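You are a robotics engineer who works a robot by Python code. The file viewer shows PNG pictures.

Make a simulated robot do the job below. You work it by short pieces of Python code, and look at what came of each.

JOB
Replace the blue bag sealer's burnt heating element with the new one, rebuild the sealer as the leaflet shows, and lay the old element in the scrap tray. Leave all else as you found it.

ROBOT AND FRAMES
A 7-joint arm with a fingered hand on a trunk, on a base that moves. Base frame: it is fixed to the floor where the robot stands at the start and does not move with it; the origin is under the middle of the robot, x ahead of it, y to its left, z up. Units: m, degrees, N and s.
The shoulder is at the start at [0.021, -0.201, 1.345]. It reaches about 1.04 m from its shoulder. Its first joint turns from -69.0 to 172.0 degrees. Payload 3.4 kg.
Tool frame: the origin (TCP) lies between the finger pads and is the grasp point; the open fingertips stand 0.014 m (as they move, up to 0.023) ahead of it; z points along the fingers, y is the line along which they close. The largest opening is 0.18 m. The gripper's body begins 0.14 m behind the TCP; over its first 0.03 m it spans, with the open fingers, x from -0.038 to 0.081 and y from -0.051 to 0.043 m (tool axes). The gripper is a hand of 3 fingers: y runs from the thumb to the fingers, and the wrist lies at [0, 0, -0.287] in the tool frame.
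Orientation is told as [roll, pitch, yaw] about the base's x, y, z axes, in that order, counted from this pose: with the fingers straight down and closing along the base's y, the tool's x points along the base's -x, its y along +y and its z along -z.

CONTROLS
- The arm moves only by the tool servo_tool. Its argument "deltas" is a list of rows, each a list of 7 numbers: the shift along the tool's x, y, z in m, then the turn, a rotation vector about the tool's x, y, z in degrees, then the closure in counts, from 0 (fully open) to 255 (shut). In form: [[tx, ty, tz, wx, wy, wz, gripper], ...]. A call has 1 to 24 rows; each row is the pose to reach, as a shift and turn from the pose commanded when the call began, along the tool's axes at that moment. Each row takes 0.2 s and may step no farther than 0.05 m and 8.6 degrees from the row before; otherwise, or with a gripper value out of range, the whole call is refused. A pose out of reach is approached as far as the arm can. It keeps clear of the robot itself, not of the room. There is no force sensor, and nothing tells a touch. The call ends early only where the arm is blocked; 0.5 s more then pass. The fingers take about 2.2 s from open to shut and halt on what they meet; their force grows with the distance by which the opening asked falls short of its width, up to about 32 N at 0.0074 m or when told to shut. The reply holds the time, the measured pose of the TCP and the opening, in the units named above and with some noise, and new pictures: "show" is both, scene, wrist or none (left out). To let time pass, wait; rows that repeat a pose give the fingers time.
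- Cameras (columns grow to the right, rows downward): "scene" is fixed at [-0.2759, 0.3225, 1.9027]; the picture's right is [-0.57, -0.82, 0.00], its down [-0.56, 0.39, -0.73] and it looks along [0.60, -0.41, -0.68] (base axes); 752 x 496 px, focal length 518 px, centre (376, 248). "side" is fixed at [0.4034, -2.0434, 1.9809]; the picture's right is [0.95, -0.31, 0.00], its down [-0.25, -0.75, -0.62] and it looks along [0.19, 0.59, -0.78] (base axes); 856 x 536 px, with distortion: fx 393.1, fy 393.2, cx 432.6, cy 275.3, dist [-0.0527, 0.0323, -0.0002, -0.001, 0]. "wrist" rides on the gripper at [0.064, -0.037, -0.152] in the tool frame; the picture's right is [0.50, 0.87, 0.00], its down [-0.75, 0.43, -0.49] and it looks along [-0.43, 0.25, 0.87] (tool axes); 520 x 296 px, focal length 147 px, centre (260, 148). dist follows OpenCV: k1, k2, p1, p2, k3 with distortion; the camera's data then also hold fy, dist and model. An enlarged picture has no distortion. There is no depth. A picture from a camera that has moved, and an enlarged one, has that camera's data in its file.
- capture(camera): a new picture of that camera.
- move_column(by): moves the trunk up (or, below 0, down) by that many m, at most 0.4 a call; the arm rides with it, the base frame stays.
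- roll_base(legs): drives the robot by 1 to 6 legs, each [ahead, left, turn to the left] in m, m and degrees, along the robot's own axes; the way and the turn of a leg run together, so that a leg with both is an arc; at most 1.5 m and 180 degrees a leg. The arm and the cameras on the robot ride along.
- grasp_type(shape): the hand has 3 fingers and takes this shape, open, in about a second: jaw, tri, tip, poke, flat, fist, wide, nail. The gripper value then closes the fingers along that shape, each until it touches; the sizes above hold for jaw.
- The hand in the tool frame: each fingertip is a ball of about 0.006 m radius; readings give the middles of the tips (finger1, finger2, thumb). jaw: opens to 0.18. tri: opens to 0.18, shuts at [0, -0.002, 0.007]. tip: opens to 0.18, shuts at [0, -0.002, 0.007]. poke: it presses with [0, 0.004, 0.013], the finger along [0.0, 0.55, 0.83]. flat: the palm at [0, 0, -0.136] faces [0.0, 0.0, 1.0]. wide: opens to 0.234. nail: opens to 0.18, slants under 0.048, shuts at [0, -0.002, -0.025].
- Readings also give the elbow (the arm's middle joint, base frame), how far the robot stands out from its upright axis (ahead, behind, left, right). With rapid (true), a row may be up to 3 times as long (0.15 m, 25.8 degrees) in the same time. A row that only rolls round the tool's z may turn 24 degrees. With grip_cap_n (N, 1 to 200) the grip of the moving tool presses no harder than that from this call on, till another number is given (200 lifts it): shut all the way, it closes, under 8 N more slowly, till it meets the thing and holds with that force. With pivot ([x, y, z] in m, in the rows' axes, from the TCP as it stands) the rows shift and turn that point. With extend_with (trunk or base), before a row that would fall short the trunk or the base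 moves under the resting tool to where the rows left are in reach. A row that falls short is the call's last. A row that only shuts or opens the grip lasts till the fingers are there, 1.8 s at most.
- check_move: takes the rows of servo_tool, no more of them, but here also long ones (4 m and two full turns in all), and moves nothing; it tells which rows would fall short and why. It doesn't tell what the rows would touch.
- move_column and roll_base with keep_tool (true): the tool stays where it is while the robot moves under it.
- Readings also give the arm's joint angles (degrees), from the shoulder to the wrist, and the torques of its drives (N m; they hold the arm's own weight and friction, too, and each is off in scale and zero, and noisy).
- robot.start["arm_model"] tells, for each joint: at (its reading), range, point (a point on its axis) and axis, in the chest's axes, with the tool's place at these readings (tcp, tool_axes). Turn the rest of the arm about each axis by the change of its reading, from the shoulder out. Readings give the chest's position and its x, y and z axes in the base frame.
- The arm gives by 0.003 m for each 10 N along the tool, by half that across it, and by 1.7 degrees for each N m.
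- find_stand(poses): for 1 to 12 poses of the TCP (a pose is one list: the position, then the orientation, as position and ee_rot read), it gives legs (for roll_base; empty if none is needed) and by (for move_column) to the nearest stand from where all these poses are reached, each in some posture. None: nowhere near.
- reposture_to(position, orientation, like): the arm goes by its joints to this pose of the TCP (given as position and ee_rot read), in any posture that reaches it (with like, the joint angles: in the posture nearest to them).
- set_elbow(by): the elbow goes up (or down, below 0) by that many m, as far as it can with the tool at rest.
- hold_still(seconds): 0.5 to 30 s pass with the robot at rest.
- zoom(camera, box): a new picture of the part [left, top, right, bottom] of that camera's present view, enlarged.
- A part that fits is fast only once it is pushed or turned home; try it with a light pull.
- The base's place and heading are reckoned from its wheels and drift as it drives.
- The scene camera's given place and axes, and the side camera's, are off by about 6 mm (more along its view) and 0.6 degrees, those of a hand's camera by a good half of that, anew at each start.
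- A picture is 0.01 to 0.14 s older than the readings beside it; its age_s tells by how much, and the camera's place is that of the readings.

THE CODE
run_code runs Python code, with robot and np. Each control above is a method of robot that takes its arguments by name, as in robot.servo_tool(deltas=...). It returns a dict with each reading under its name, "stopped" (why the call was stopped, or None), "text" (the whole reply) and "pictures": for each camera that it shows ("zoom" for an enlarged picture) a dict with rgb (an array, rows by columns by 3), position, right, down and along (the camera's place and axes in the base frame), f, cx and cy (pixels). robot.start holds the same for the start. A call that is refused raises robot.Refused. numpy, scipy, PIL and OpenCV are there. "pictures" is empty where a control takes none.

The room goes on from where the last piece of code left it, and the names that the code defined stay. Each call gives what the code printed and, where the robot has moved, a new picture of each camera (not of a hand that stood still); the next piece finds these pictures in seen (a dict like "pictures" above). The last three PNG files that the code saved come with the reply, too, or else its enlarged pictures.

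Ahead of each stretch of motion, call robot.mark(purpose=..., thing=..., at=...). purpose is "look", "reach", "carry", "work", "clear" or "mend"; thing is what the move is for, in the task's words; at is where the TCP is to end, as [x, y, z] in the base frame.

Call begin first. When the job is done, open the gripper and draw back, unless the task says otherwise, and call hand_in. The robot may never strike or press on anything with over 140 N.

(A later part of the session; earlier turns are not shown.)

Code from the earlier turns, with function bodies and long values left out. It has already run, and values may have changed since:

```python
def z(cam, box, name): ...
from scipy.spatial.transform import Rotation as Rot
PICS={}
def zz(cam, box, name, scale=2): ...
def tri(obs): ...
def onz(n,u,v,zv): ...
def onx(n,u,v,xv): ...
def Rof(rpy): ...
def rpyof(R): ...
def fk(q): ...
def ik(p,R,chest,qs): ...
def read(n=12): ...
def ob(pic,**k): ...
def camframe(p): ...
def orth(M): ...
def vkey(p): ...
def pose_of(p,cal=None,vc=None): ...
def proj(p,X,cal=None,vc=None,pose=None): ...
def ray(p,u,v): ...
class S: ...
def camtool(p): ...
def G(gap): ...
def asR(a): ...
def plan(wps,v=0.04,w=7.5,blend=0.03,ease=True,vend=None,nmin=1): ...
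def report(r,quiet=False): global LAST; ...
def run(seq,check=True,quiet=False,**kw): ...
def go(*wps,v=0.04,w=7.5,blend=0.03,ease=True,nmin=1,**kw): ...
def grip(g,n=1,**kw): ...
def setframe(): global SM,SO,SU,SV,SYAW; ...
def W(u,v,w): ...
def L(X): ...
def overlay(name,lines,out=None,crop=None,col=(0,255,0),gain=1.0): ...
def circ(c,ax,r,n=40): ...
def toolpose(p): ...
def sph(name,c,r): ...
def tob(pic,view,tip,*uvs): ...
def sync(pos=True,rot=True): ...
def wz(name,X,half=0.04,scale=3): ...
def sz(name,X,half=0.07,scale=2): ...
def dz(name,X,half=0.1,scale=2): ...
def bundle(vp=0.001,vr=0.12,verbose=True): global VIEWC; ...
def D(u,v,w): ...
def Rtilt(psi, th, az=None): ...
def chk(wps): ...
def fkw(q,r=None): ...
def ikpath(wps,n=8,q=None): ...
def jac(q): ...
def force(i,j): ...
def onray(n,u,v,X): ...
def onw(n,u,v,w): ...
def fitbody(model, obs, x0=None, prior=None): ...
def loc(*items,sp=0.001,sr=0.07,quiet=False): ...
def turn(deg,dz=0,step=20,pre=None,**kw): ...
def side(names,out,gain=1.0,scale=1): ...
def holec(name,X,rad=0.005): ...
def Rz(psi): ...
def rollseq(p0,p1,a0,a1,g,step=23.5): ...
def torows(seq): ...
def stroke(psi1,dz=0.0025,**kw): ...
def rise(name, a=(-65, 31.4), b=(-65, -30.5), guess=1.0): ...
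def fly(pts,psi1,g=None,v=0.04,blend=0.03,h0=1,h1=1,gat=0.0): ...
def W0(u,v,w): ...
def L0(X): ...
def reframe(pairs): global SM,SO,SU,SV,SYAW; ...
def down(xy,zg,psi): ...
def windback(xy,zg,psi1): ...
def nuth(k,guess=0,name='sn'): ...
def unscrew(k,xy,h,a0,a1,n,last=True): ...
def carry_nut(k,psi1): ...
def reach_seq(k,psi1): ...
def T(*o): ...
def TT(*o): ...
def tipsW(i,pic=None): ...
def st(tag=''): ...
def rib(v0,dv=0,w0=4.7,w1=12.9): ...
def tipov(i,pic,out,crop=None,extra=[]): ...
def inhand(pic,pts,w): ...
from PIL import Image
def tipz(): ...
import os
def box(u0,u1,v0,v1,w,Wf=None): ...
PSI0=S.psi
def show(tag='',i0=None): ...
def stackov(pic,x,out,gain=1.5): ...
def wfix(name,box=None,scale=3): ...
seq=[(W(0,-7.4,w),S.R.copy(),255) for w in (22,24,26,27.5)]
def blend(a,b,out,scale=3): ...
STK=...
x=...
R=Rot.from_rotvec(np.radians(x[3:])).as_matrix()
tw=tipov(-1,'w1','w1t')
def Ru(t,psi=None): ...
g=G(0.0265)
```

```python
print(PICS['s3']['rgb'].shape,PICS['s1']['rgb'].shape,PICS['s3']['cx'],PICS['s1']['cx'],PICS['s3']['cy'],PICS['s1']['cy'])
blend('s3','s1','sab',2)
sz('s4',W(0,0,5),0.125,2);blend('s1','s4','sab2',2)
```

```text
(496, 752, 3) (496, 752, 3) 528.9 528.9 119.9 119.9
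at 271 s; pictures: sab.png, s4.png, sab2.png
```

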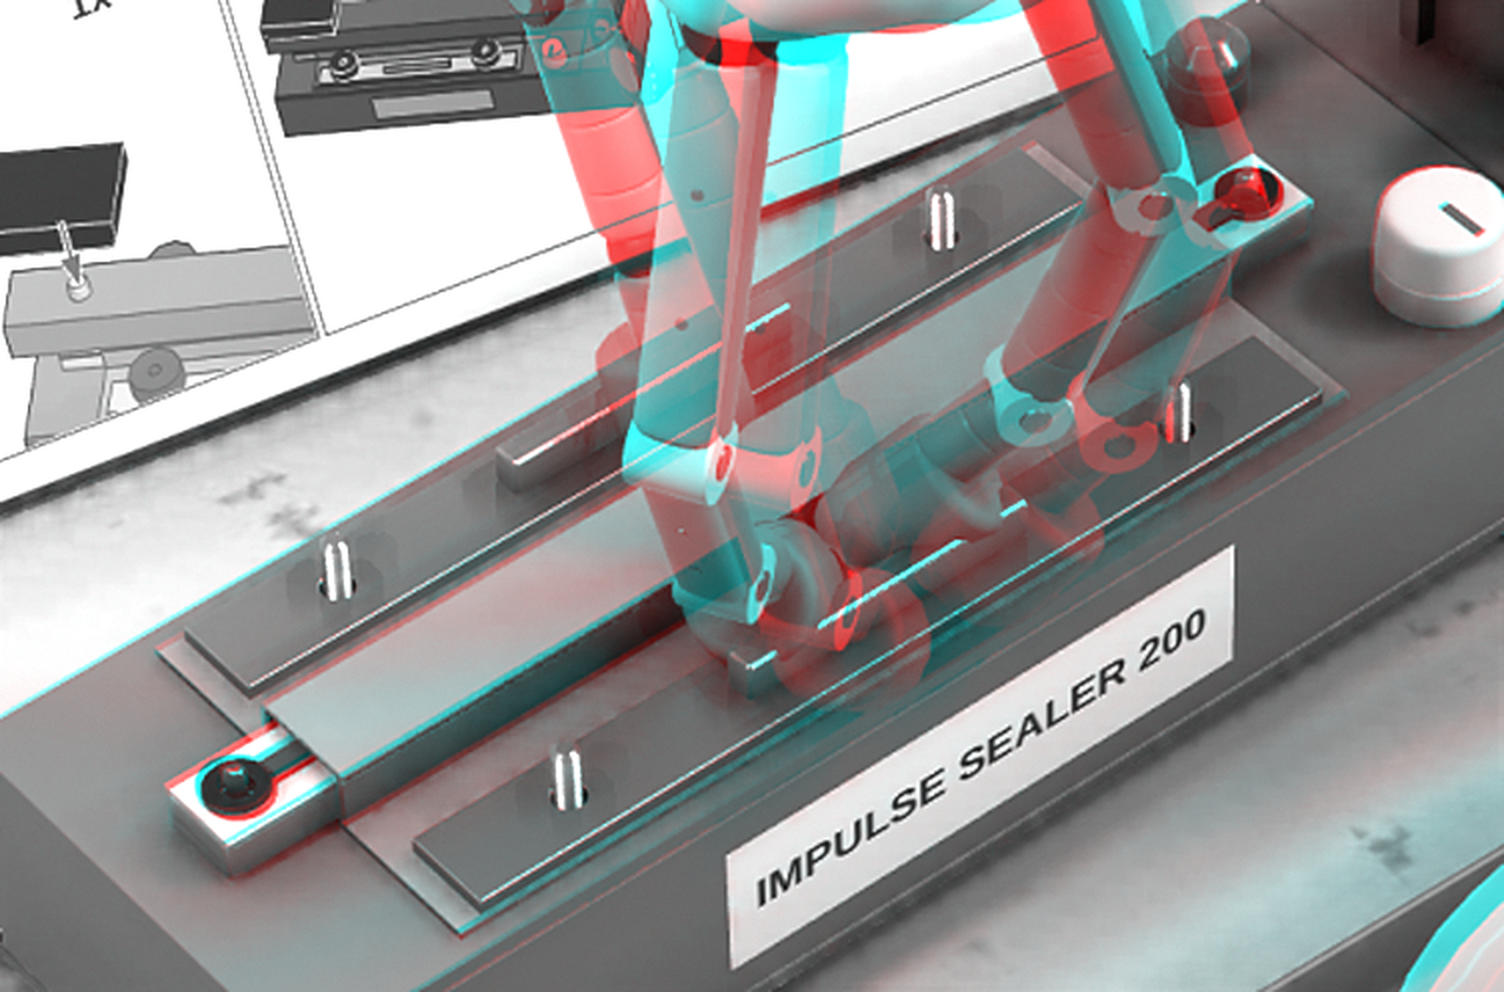

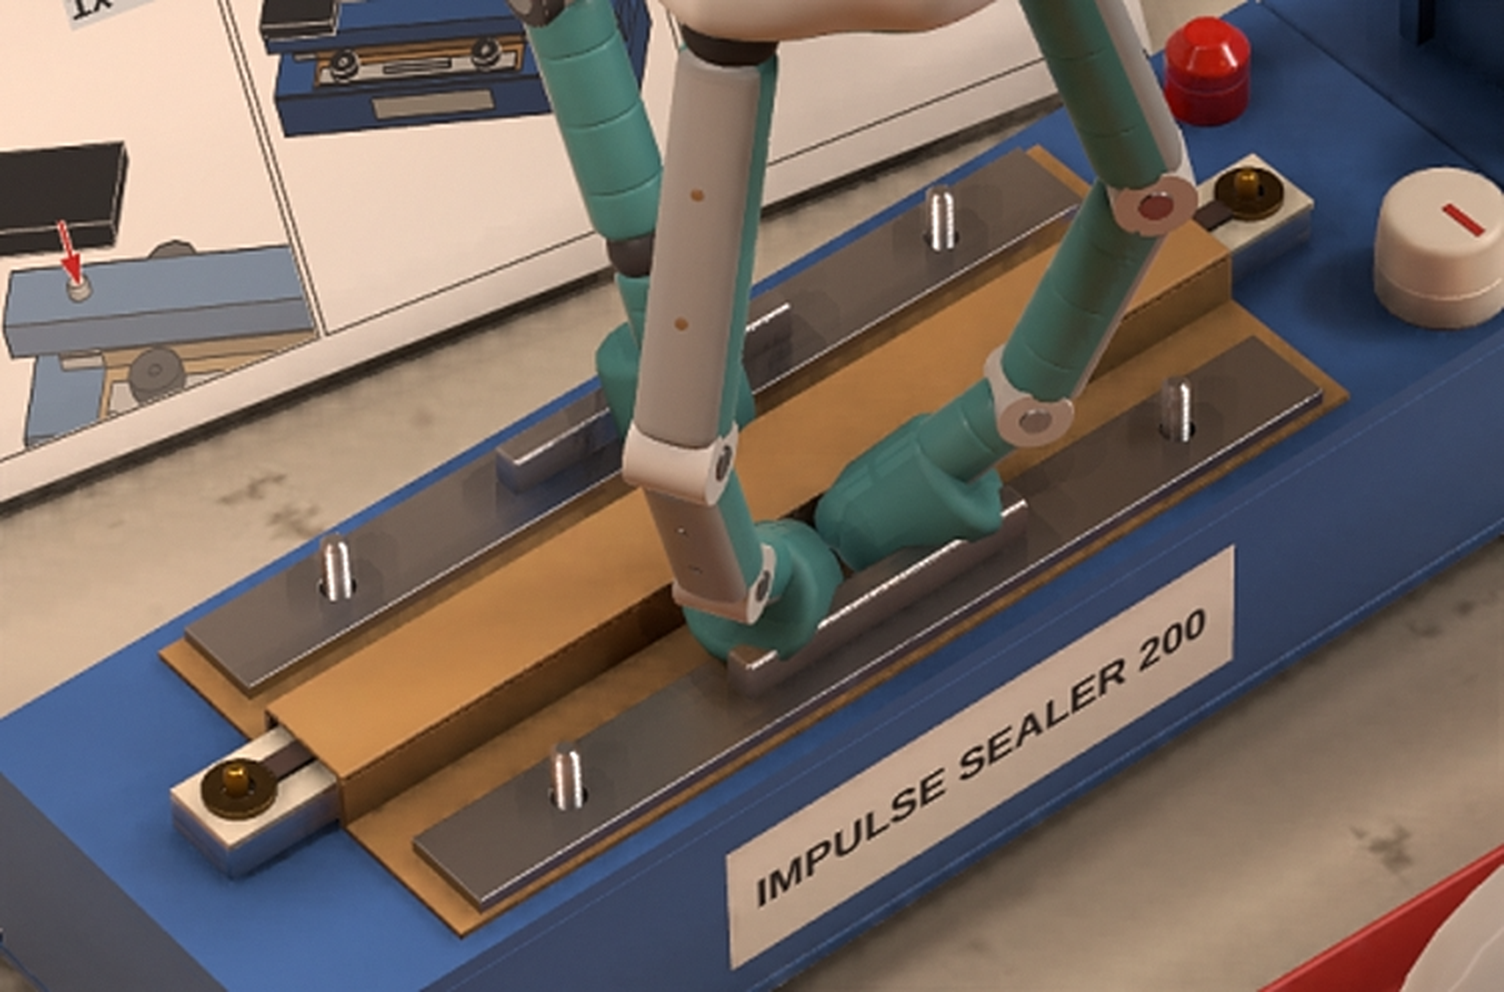

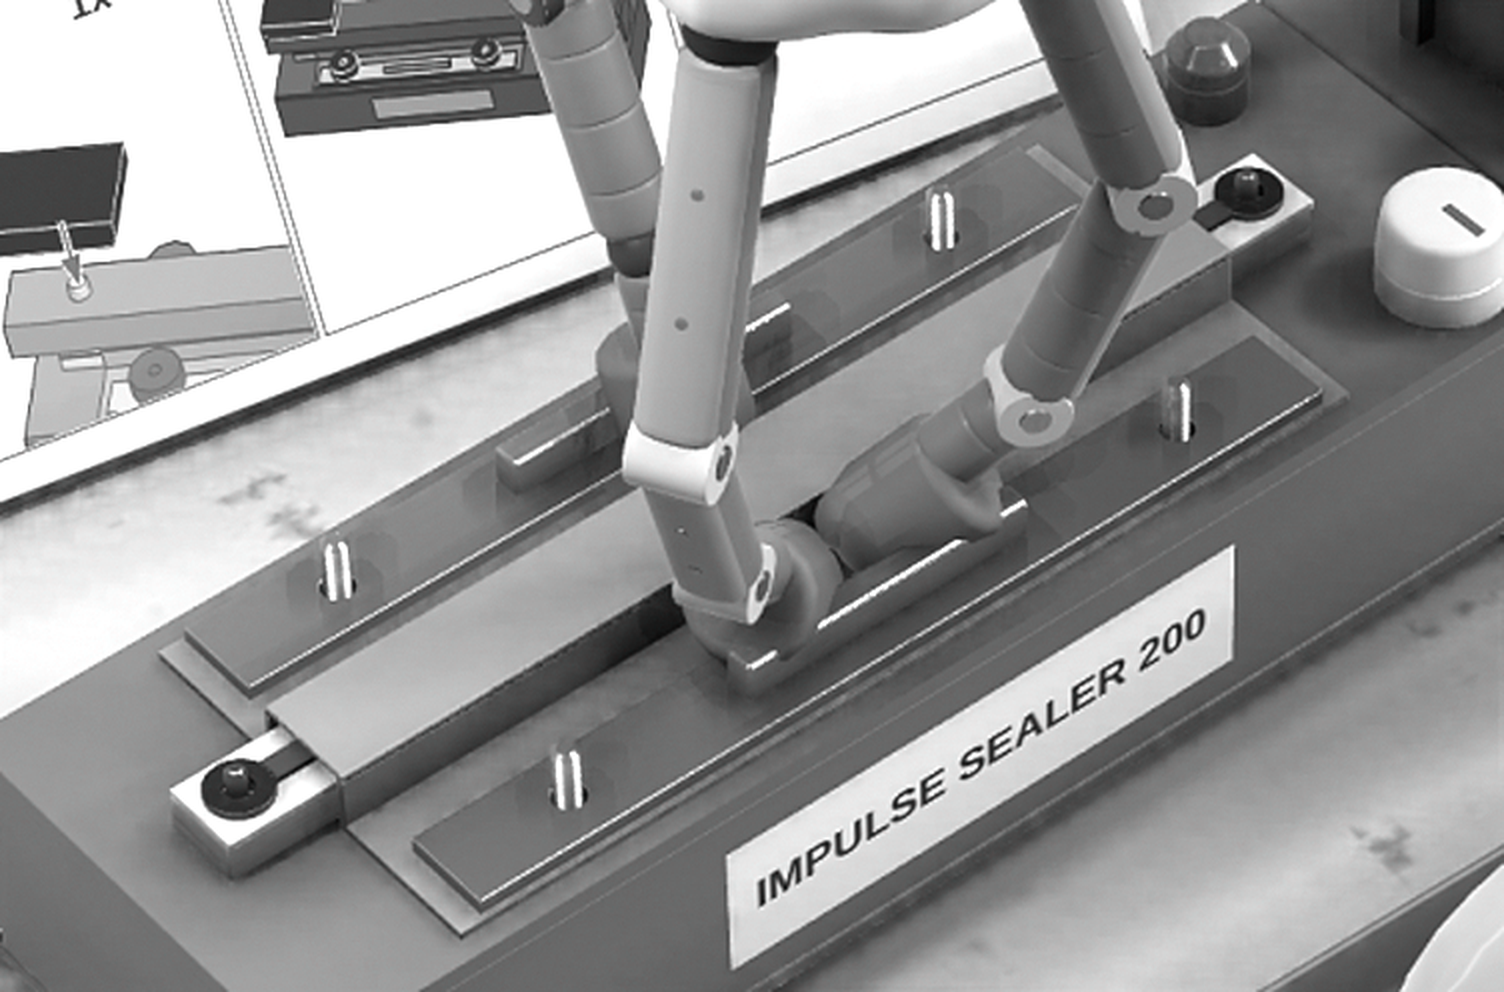

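```python
run([(W(0,-7.0,11.5),Ru(5.5),S.g),(W(0,-7.2,10.3),Ru(6),S.g),(W(0,-7.4,10.0),Ru(6),S.g)],quiet=True,check=False);show()
run([(W(0,-7.6,10.0),Ru(6),255)]*6,quiet=True,check=False,grip_cap_n=8);show()
wz('w1',W(0,0,10),0.06,3);sz('s1',W(0,0,5),0.125,2)
stackov('s1',np.zeros(6),'s1o');print(tipov(-1,'w1','w1t'))
```

```text
t 272.3 cmd [ 0.  -7.4 10. ] read [-1.5 -7.6 14. ] cam [ 0.4 -8.9 13.7] [[7.8, 8.3, 3.8], [-6.7, 8.1, 3.6], [0.0, -19.8, 5.9]] [-1.2  1.5 -6.9] 0.0269
 t 274.1 cmd [-0.  -7.6 10. ] read [-1.7 -9.  14. ] cam [-0.4 -8.4 13.6] [[5.1, 5.8, 5.2], [-1.1, 2.9, 4.6], [0.2, -21.4, 7.6]] [ -2.3   5.7 -13. ] 0.0193
[[4.7, -13.7, 7.9], [-1.6, -10.8, 8.8], [-0.3, 13.6, 8.2]]
at 274 s; pictures: scene, wrist, side, s1.png, s1o.png, w1t.png
```

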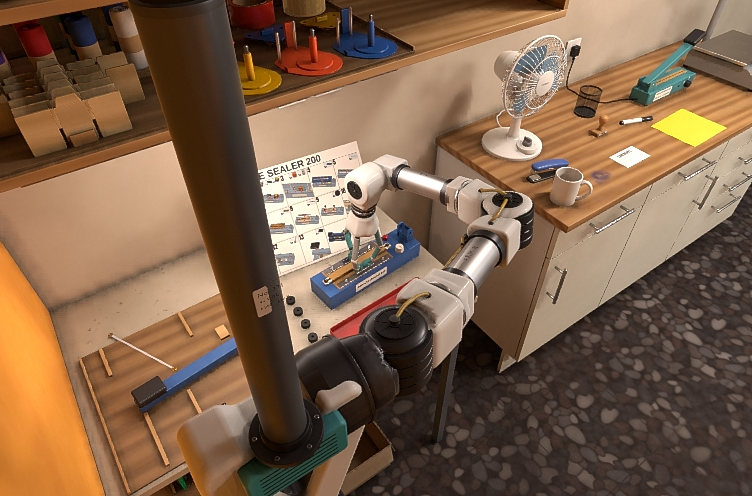

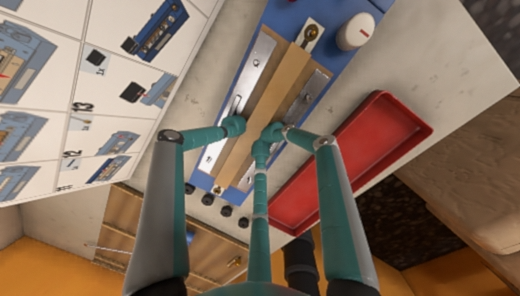

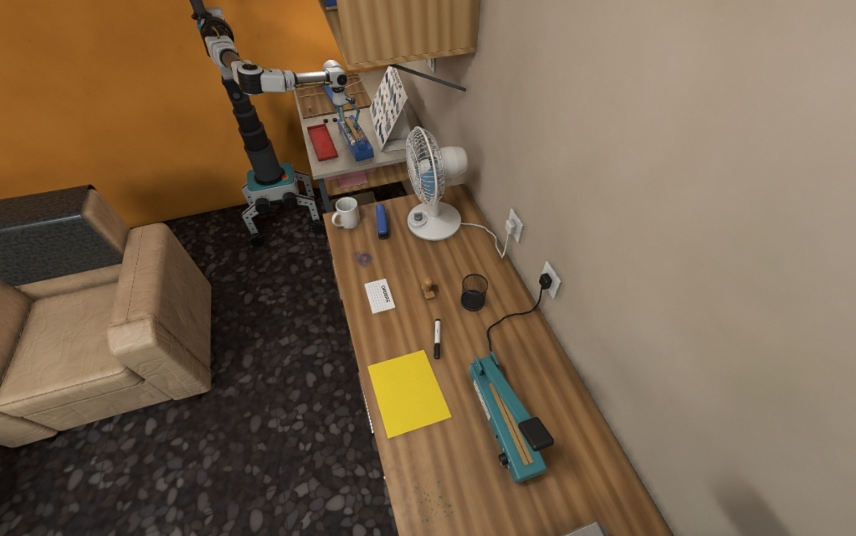

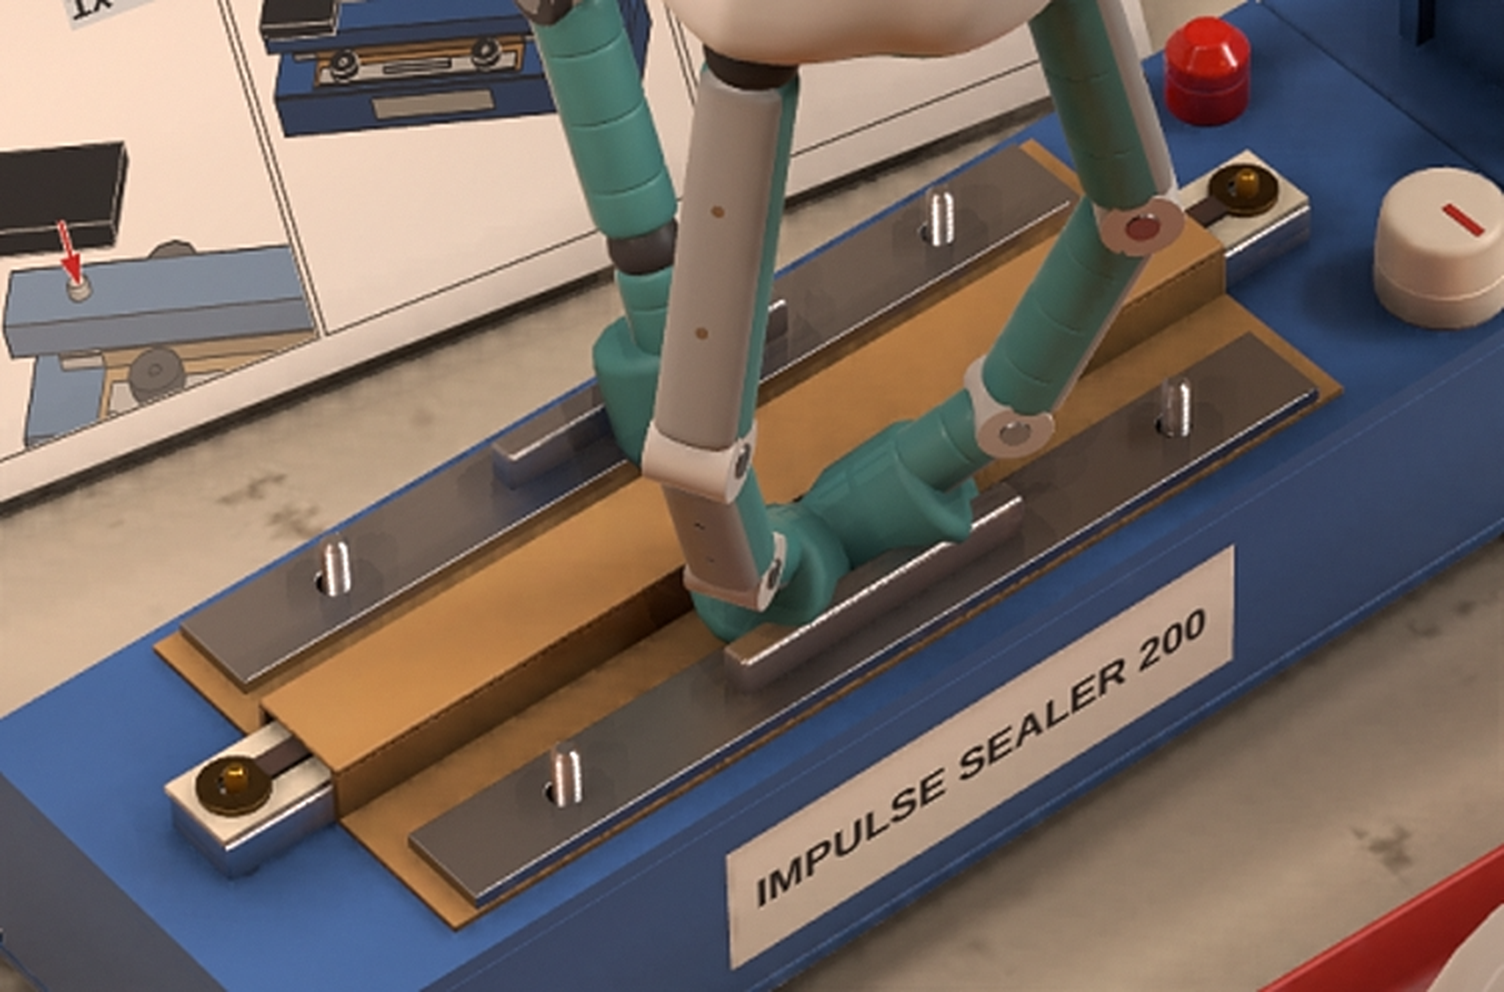

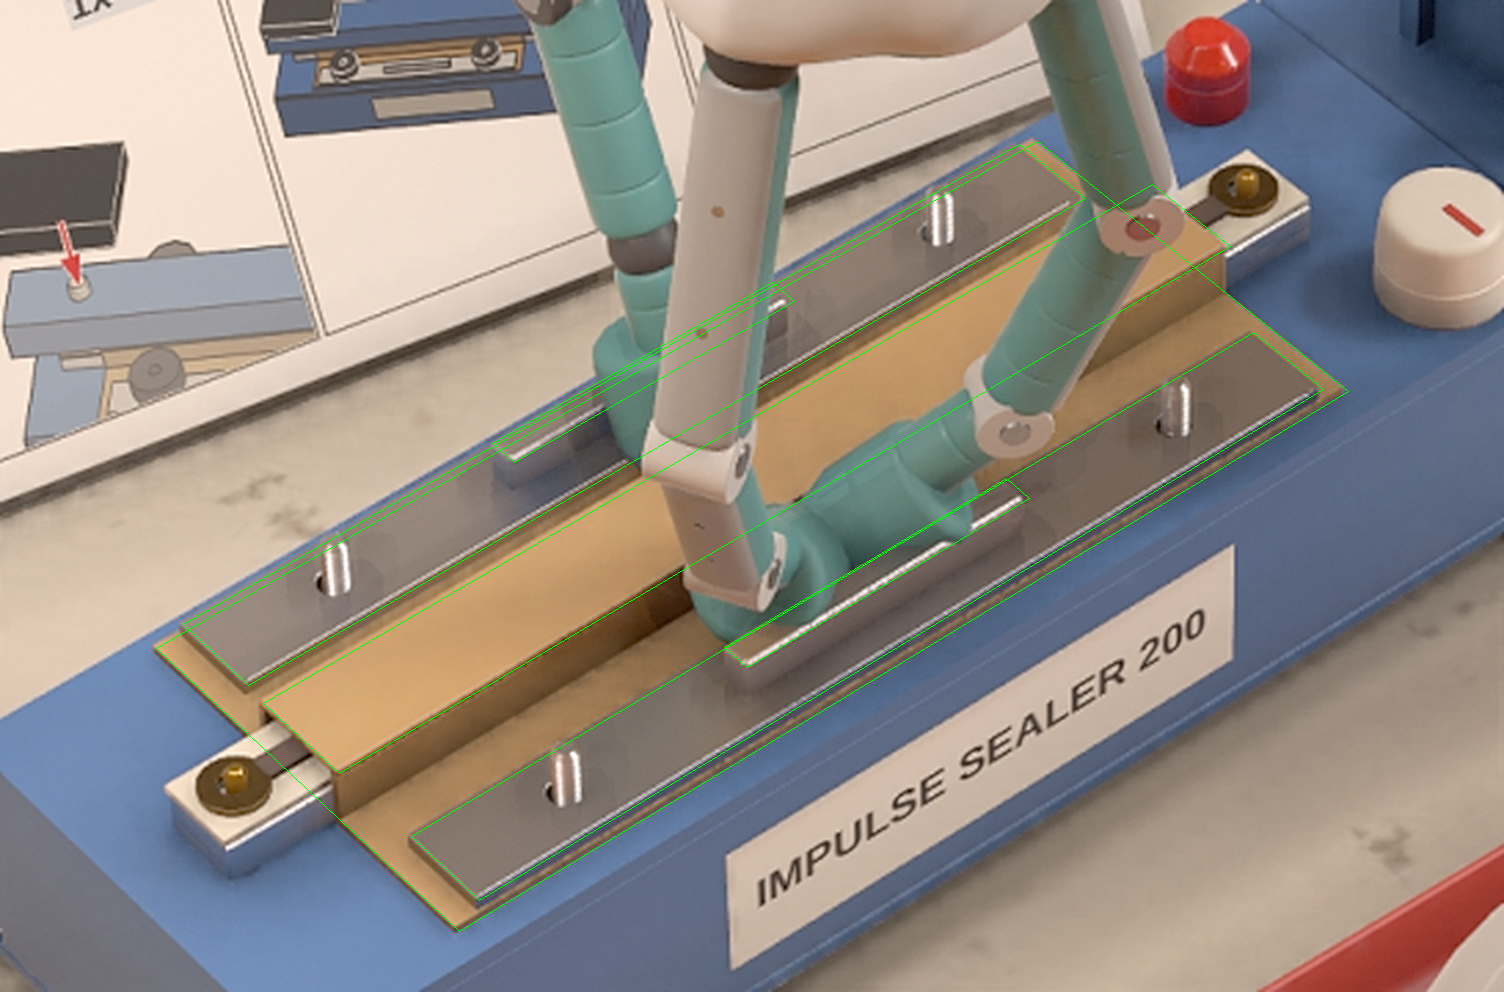

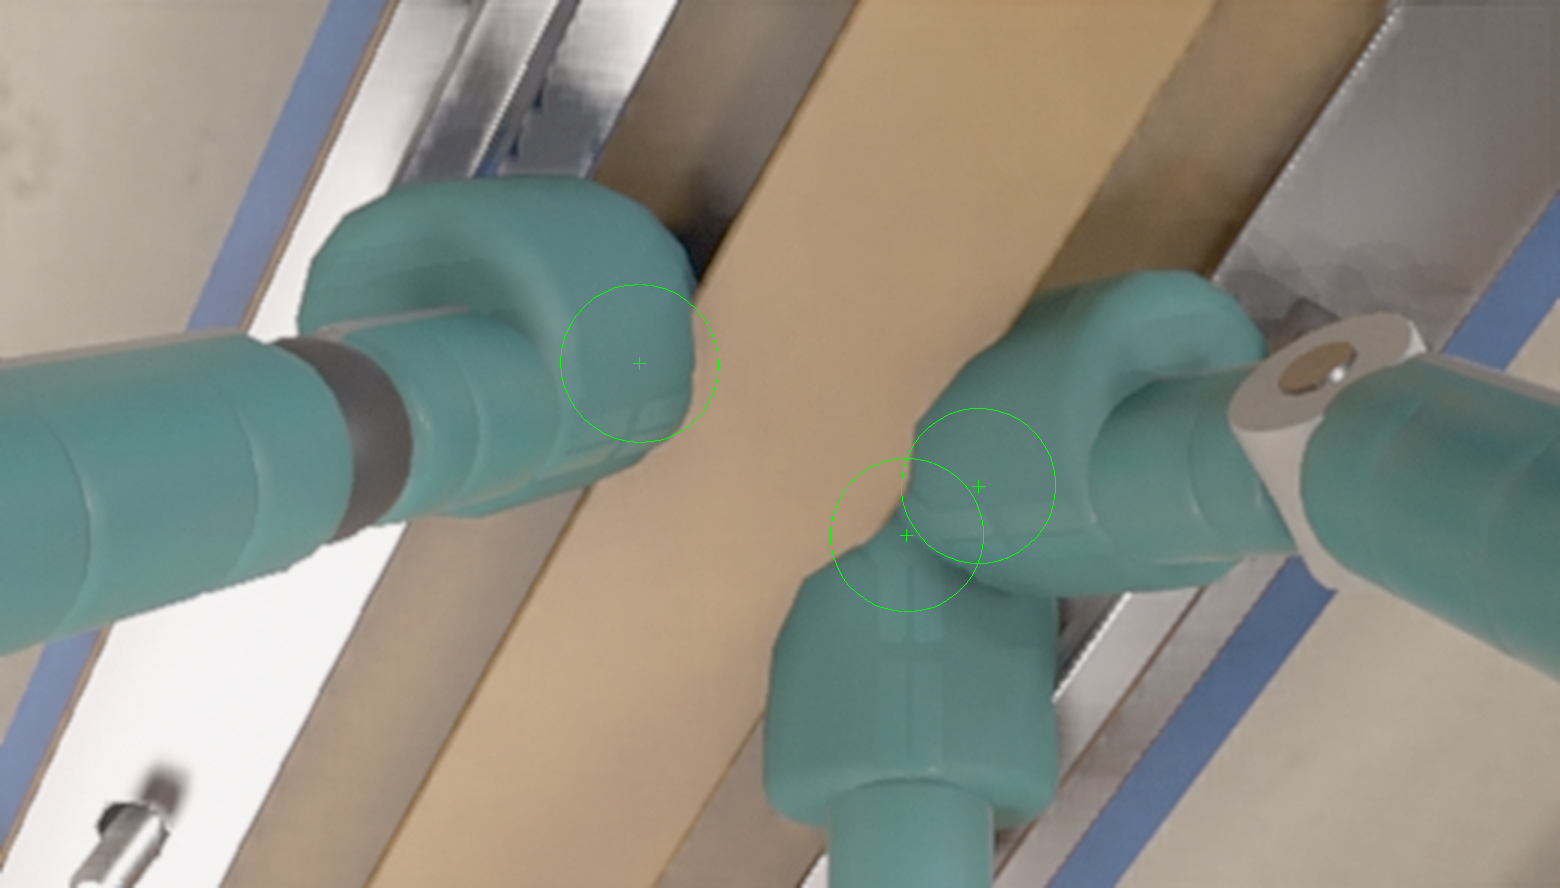

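```python
run([(W(0,-8.6,11.0),Ru(6),255),(W(0,-9.6,12.0),Ru(6),255),(W(0,-9.8,12.5),Ru(6),255)],quiet=True,check=False,grip_cap_n=6);show()
wz('w1',W(0,0,10),0.06,3);sz('s1',W(0,0,5),0.125,2)
stackov('s1',np.zeros(6),'s1o');print(tipov(-1,'w1','w1t'))
```

```text
t 274.8 cmd [-0.  -9.8 12.5] read [-2.1 -9.9 13.7] cam [  0.1 -10.5  14. ] [[3.8, 4.4, 6.2], [-0.8, 1.8, 4.6], [0.2, -21.4, 7.6]] [-1.5  2.1 -7. ] 0.017
[[3.9, -14.2, 7.4], [-0.7, -11.8, 9.2], [0.2, 11.6, 8.5]]
at 275 s; pictures: scene, wrist, side, s1.png, s1o.png, w1t.png
```

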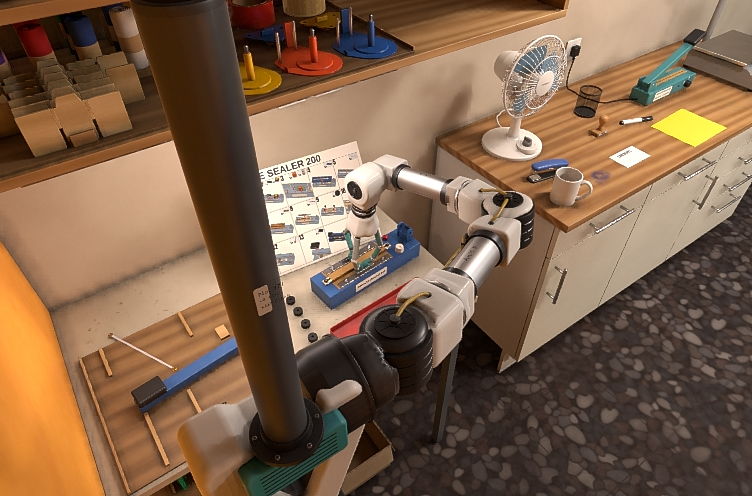

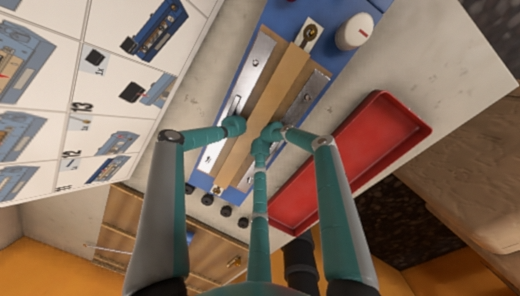

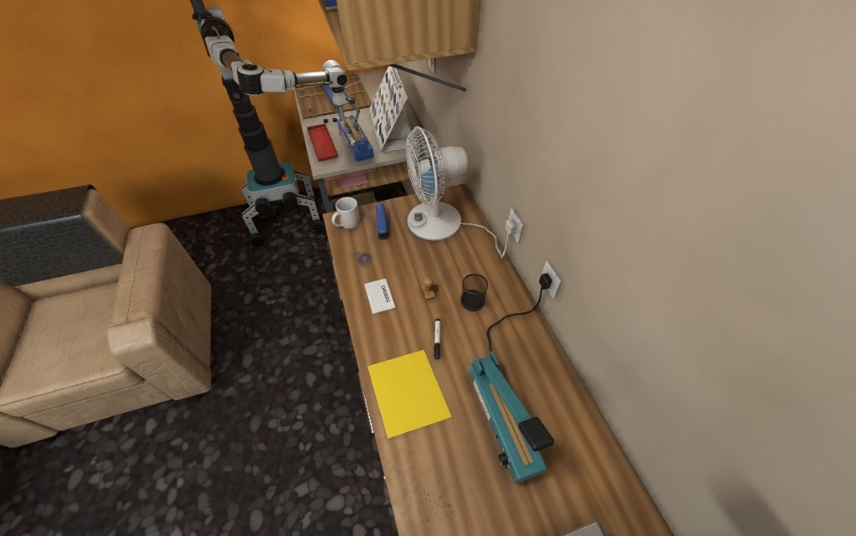

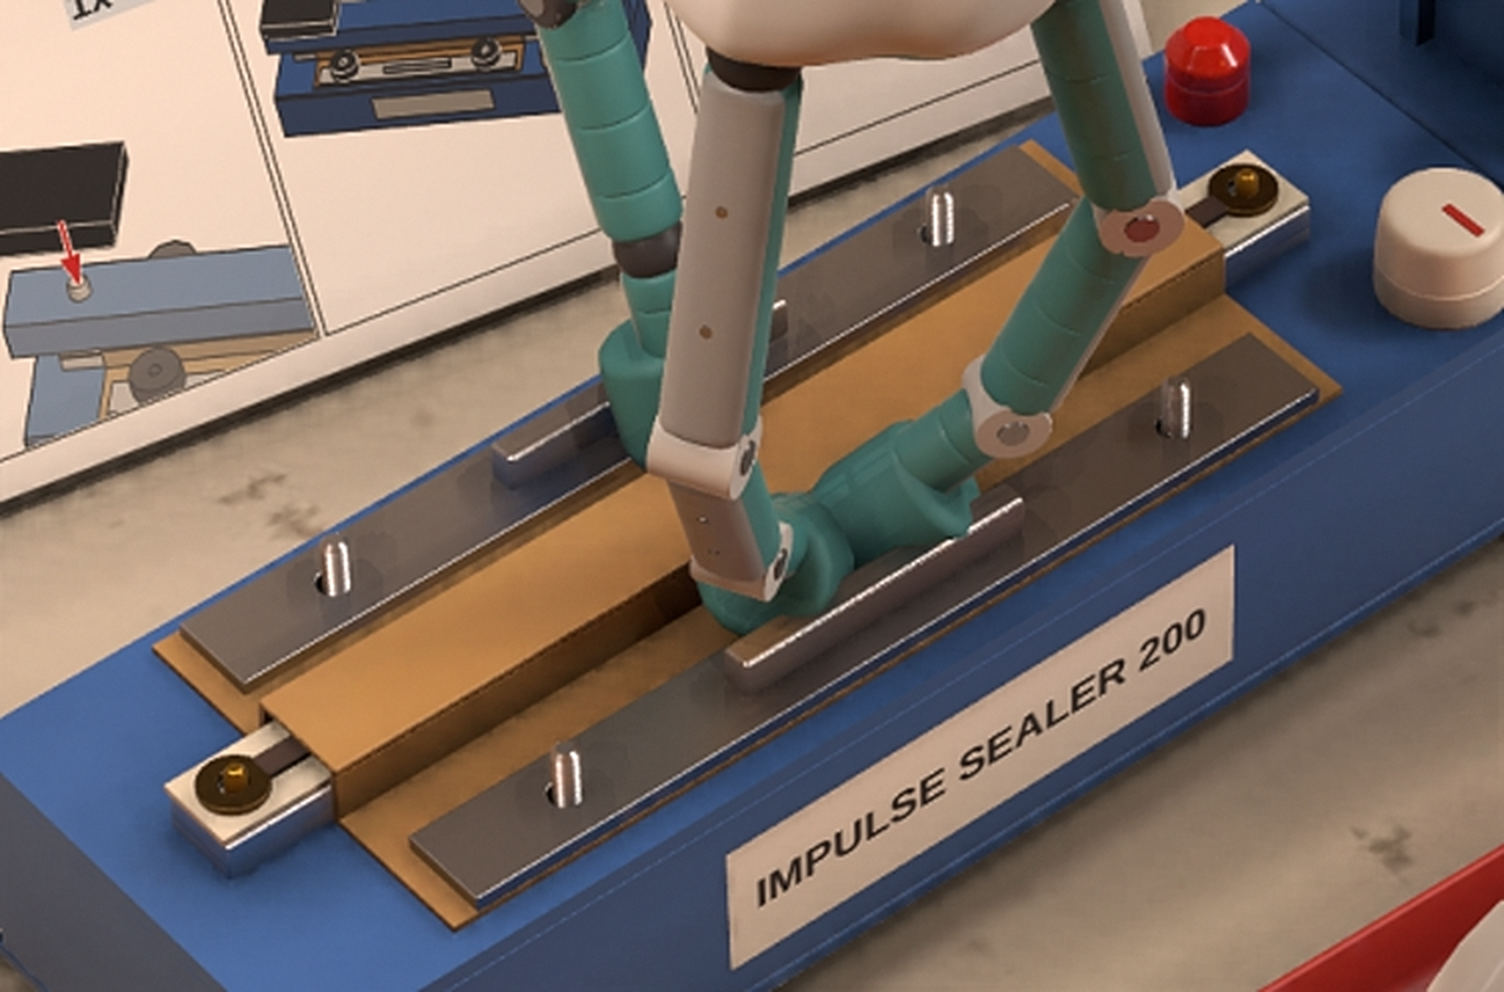

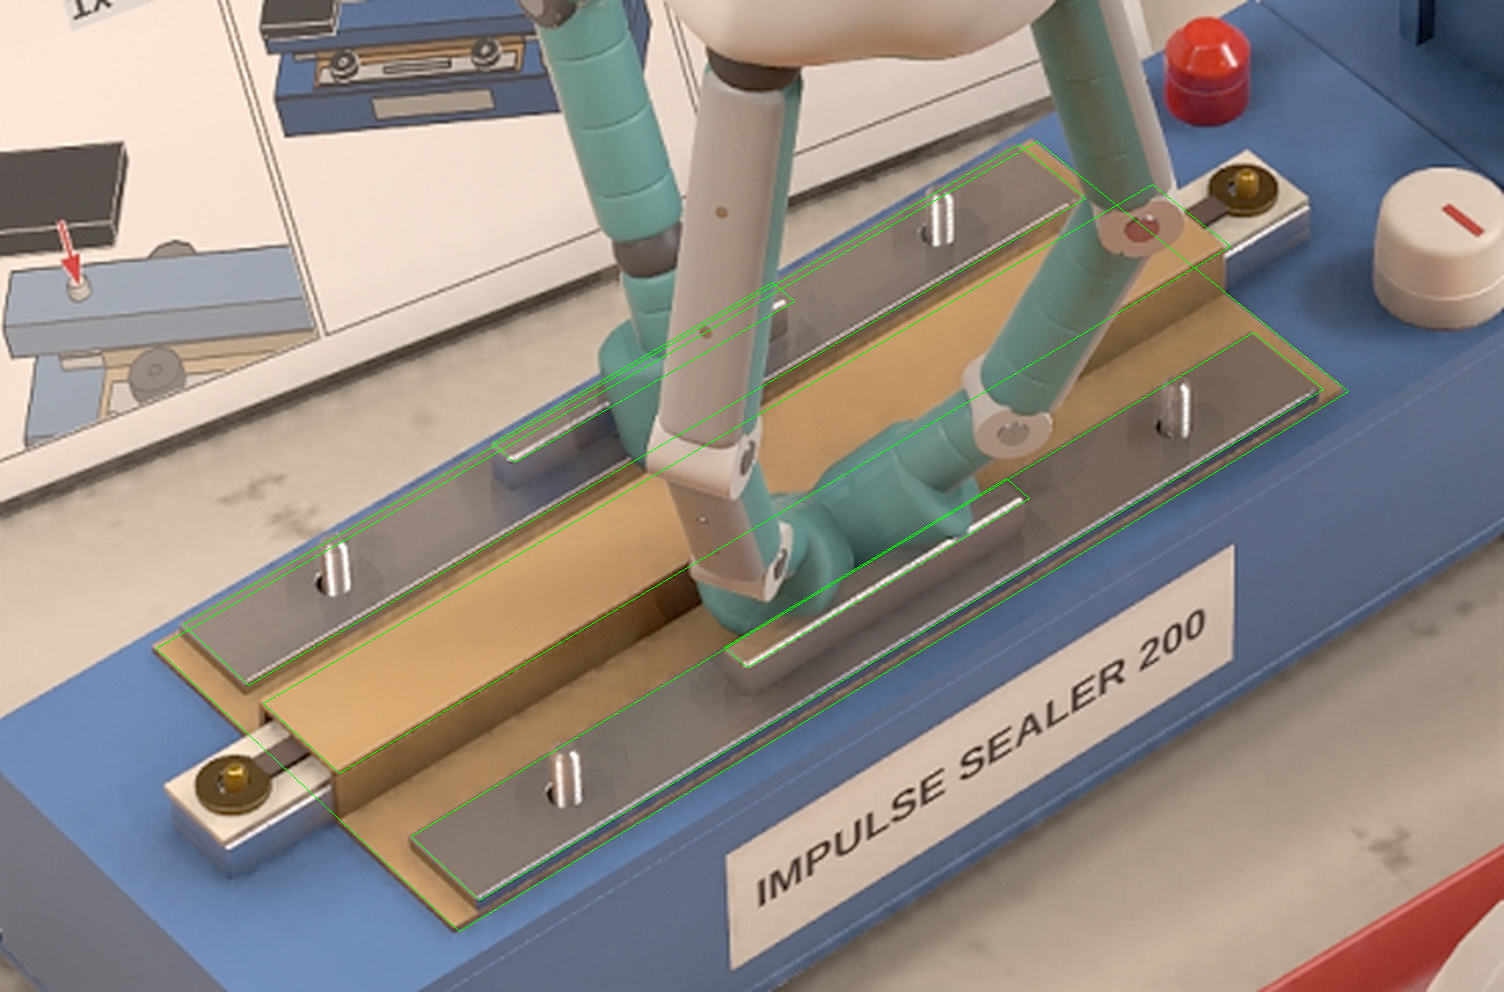

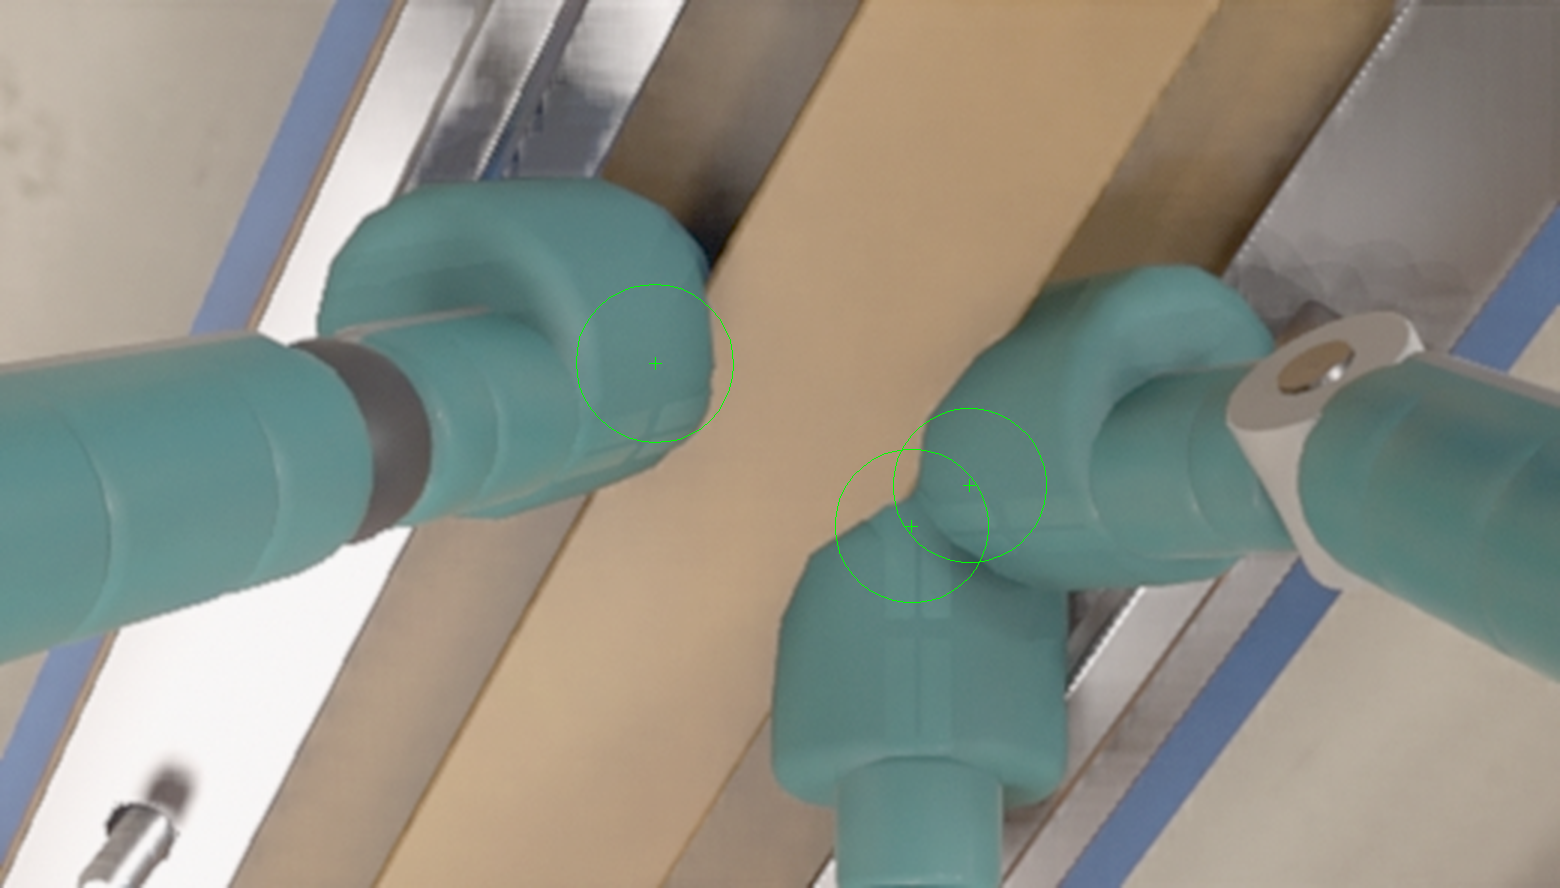

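```python
g=G(0.022)
run([(W(0,-10.2,12.8),Ru(6),g),(W(0,-10.4,13.0),Ru(6),g)],quiet=True,check=False,grip_cap_n=4);show()
wz('w1',W(0,0,10),0.06,3);sz('s1',W(0,0,5),0.125,2)
stackov('s1',np.zeros(6),'s1o');print(tipov(-1,'w1','w1t'))
```

```text
t 276.2 cmd [ -0.  -10.4  13. ] read [-2.4 -6.6 15.4] cam [-1.5 -8.5 16.5] [[19.0, 9.8, 6.9], [-19.3, 9.7, 7.3], [1.0, -18.7, 7.4]] [-0.4 -3.  -9.9] 0.025
[[17.5, -17.4, 8.6], [-20.8, -17.4, 8.3], [-0.6, 10.9, 11.1]]
at 276 s; pictures: scene, wrist, side, s1.png, s1o.png, w1t.png
```

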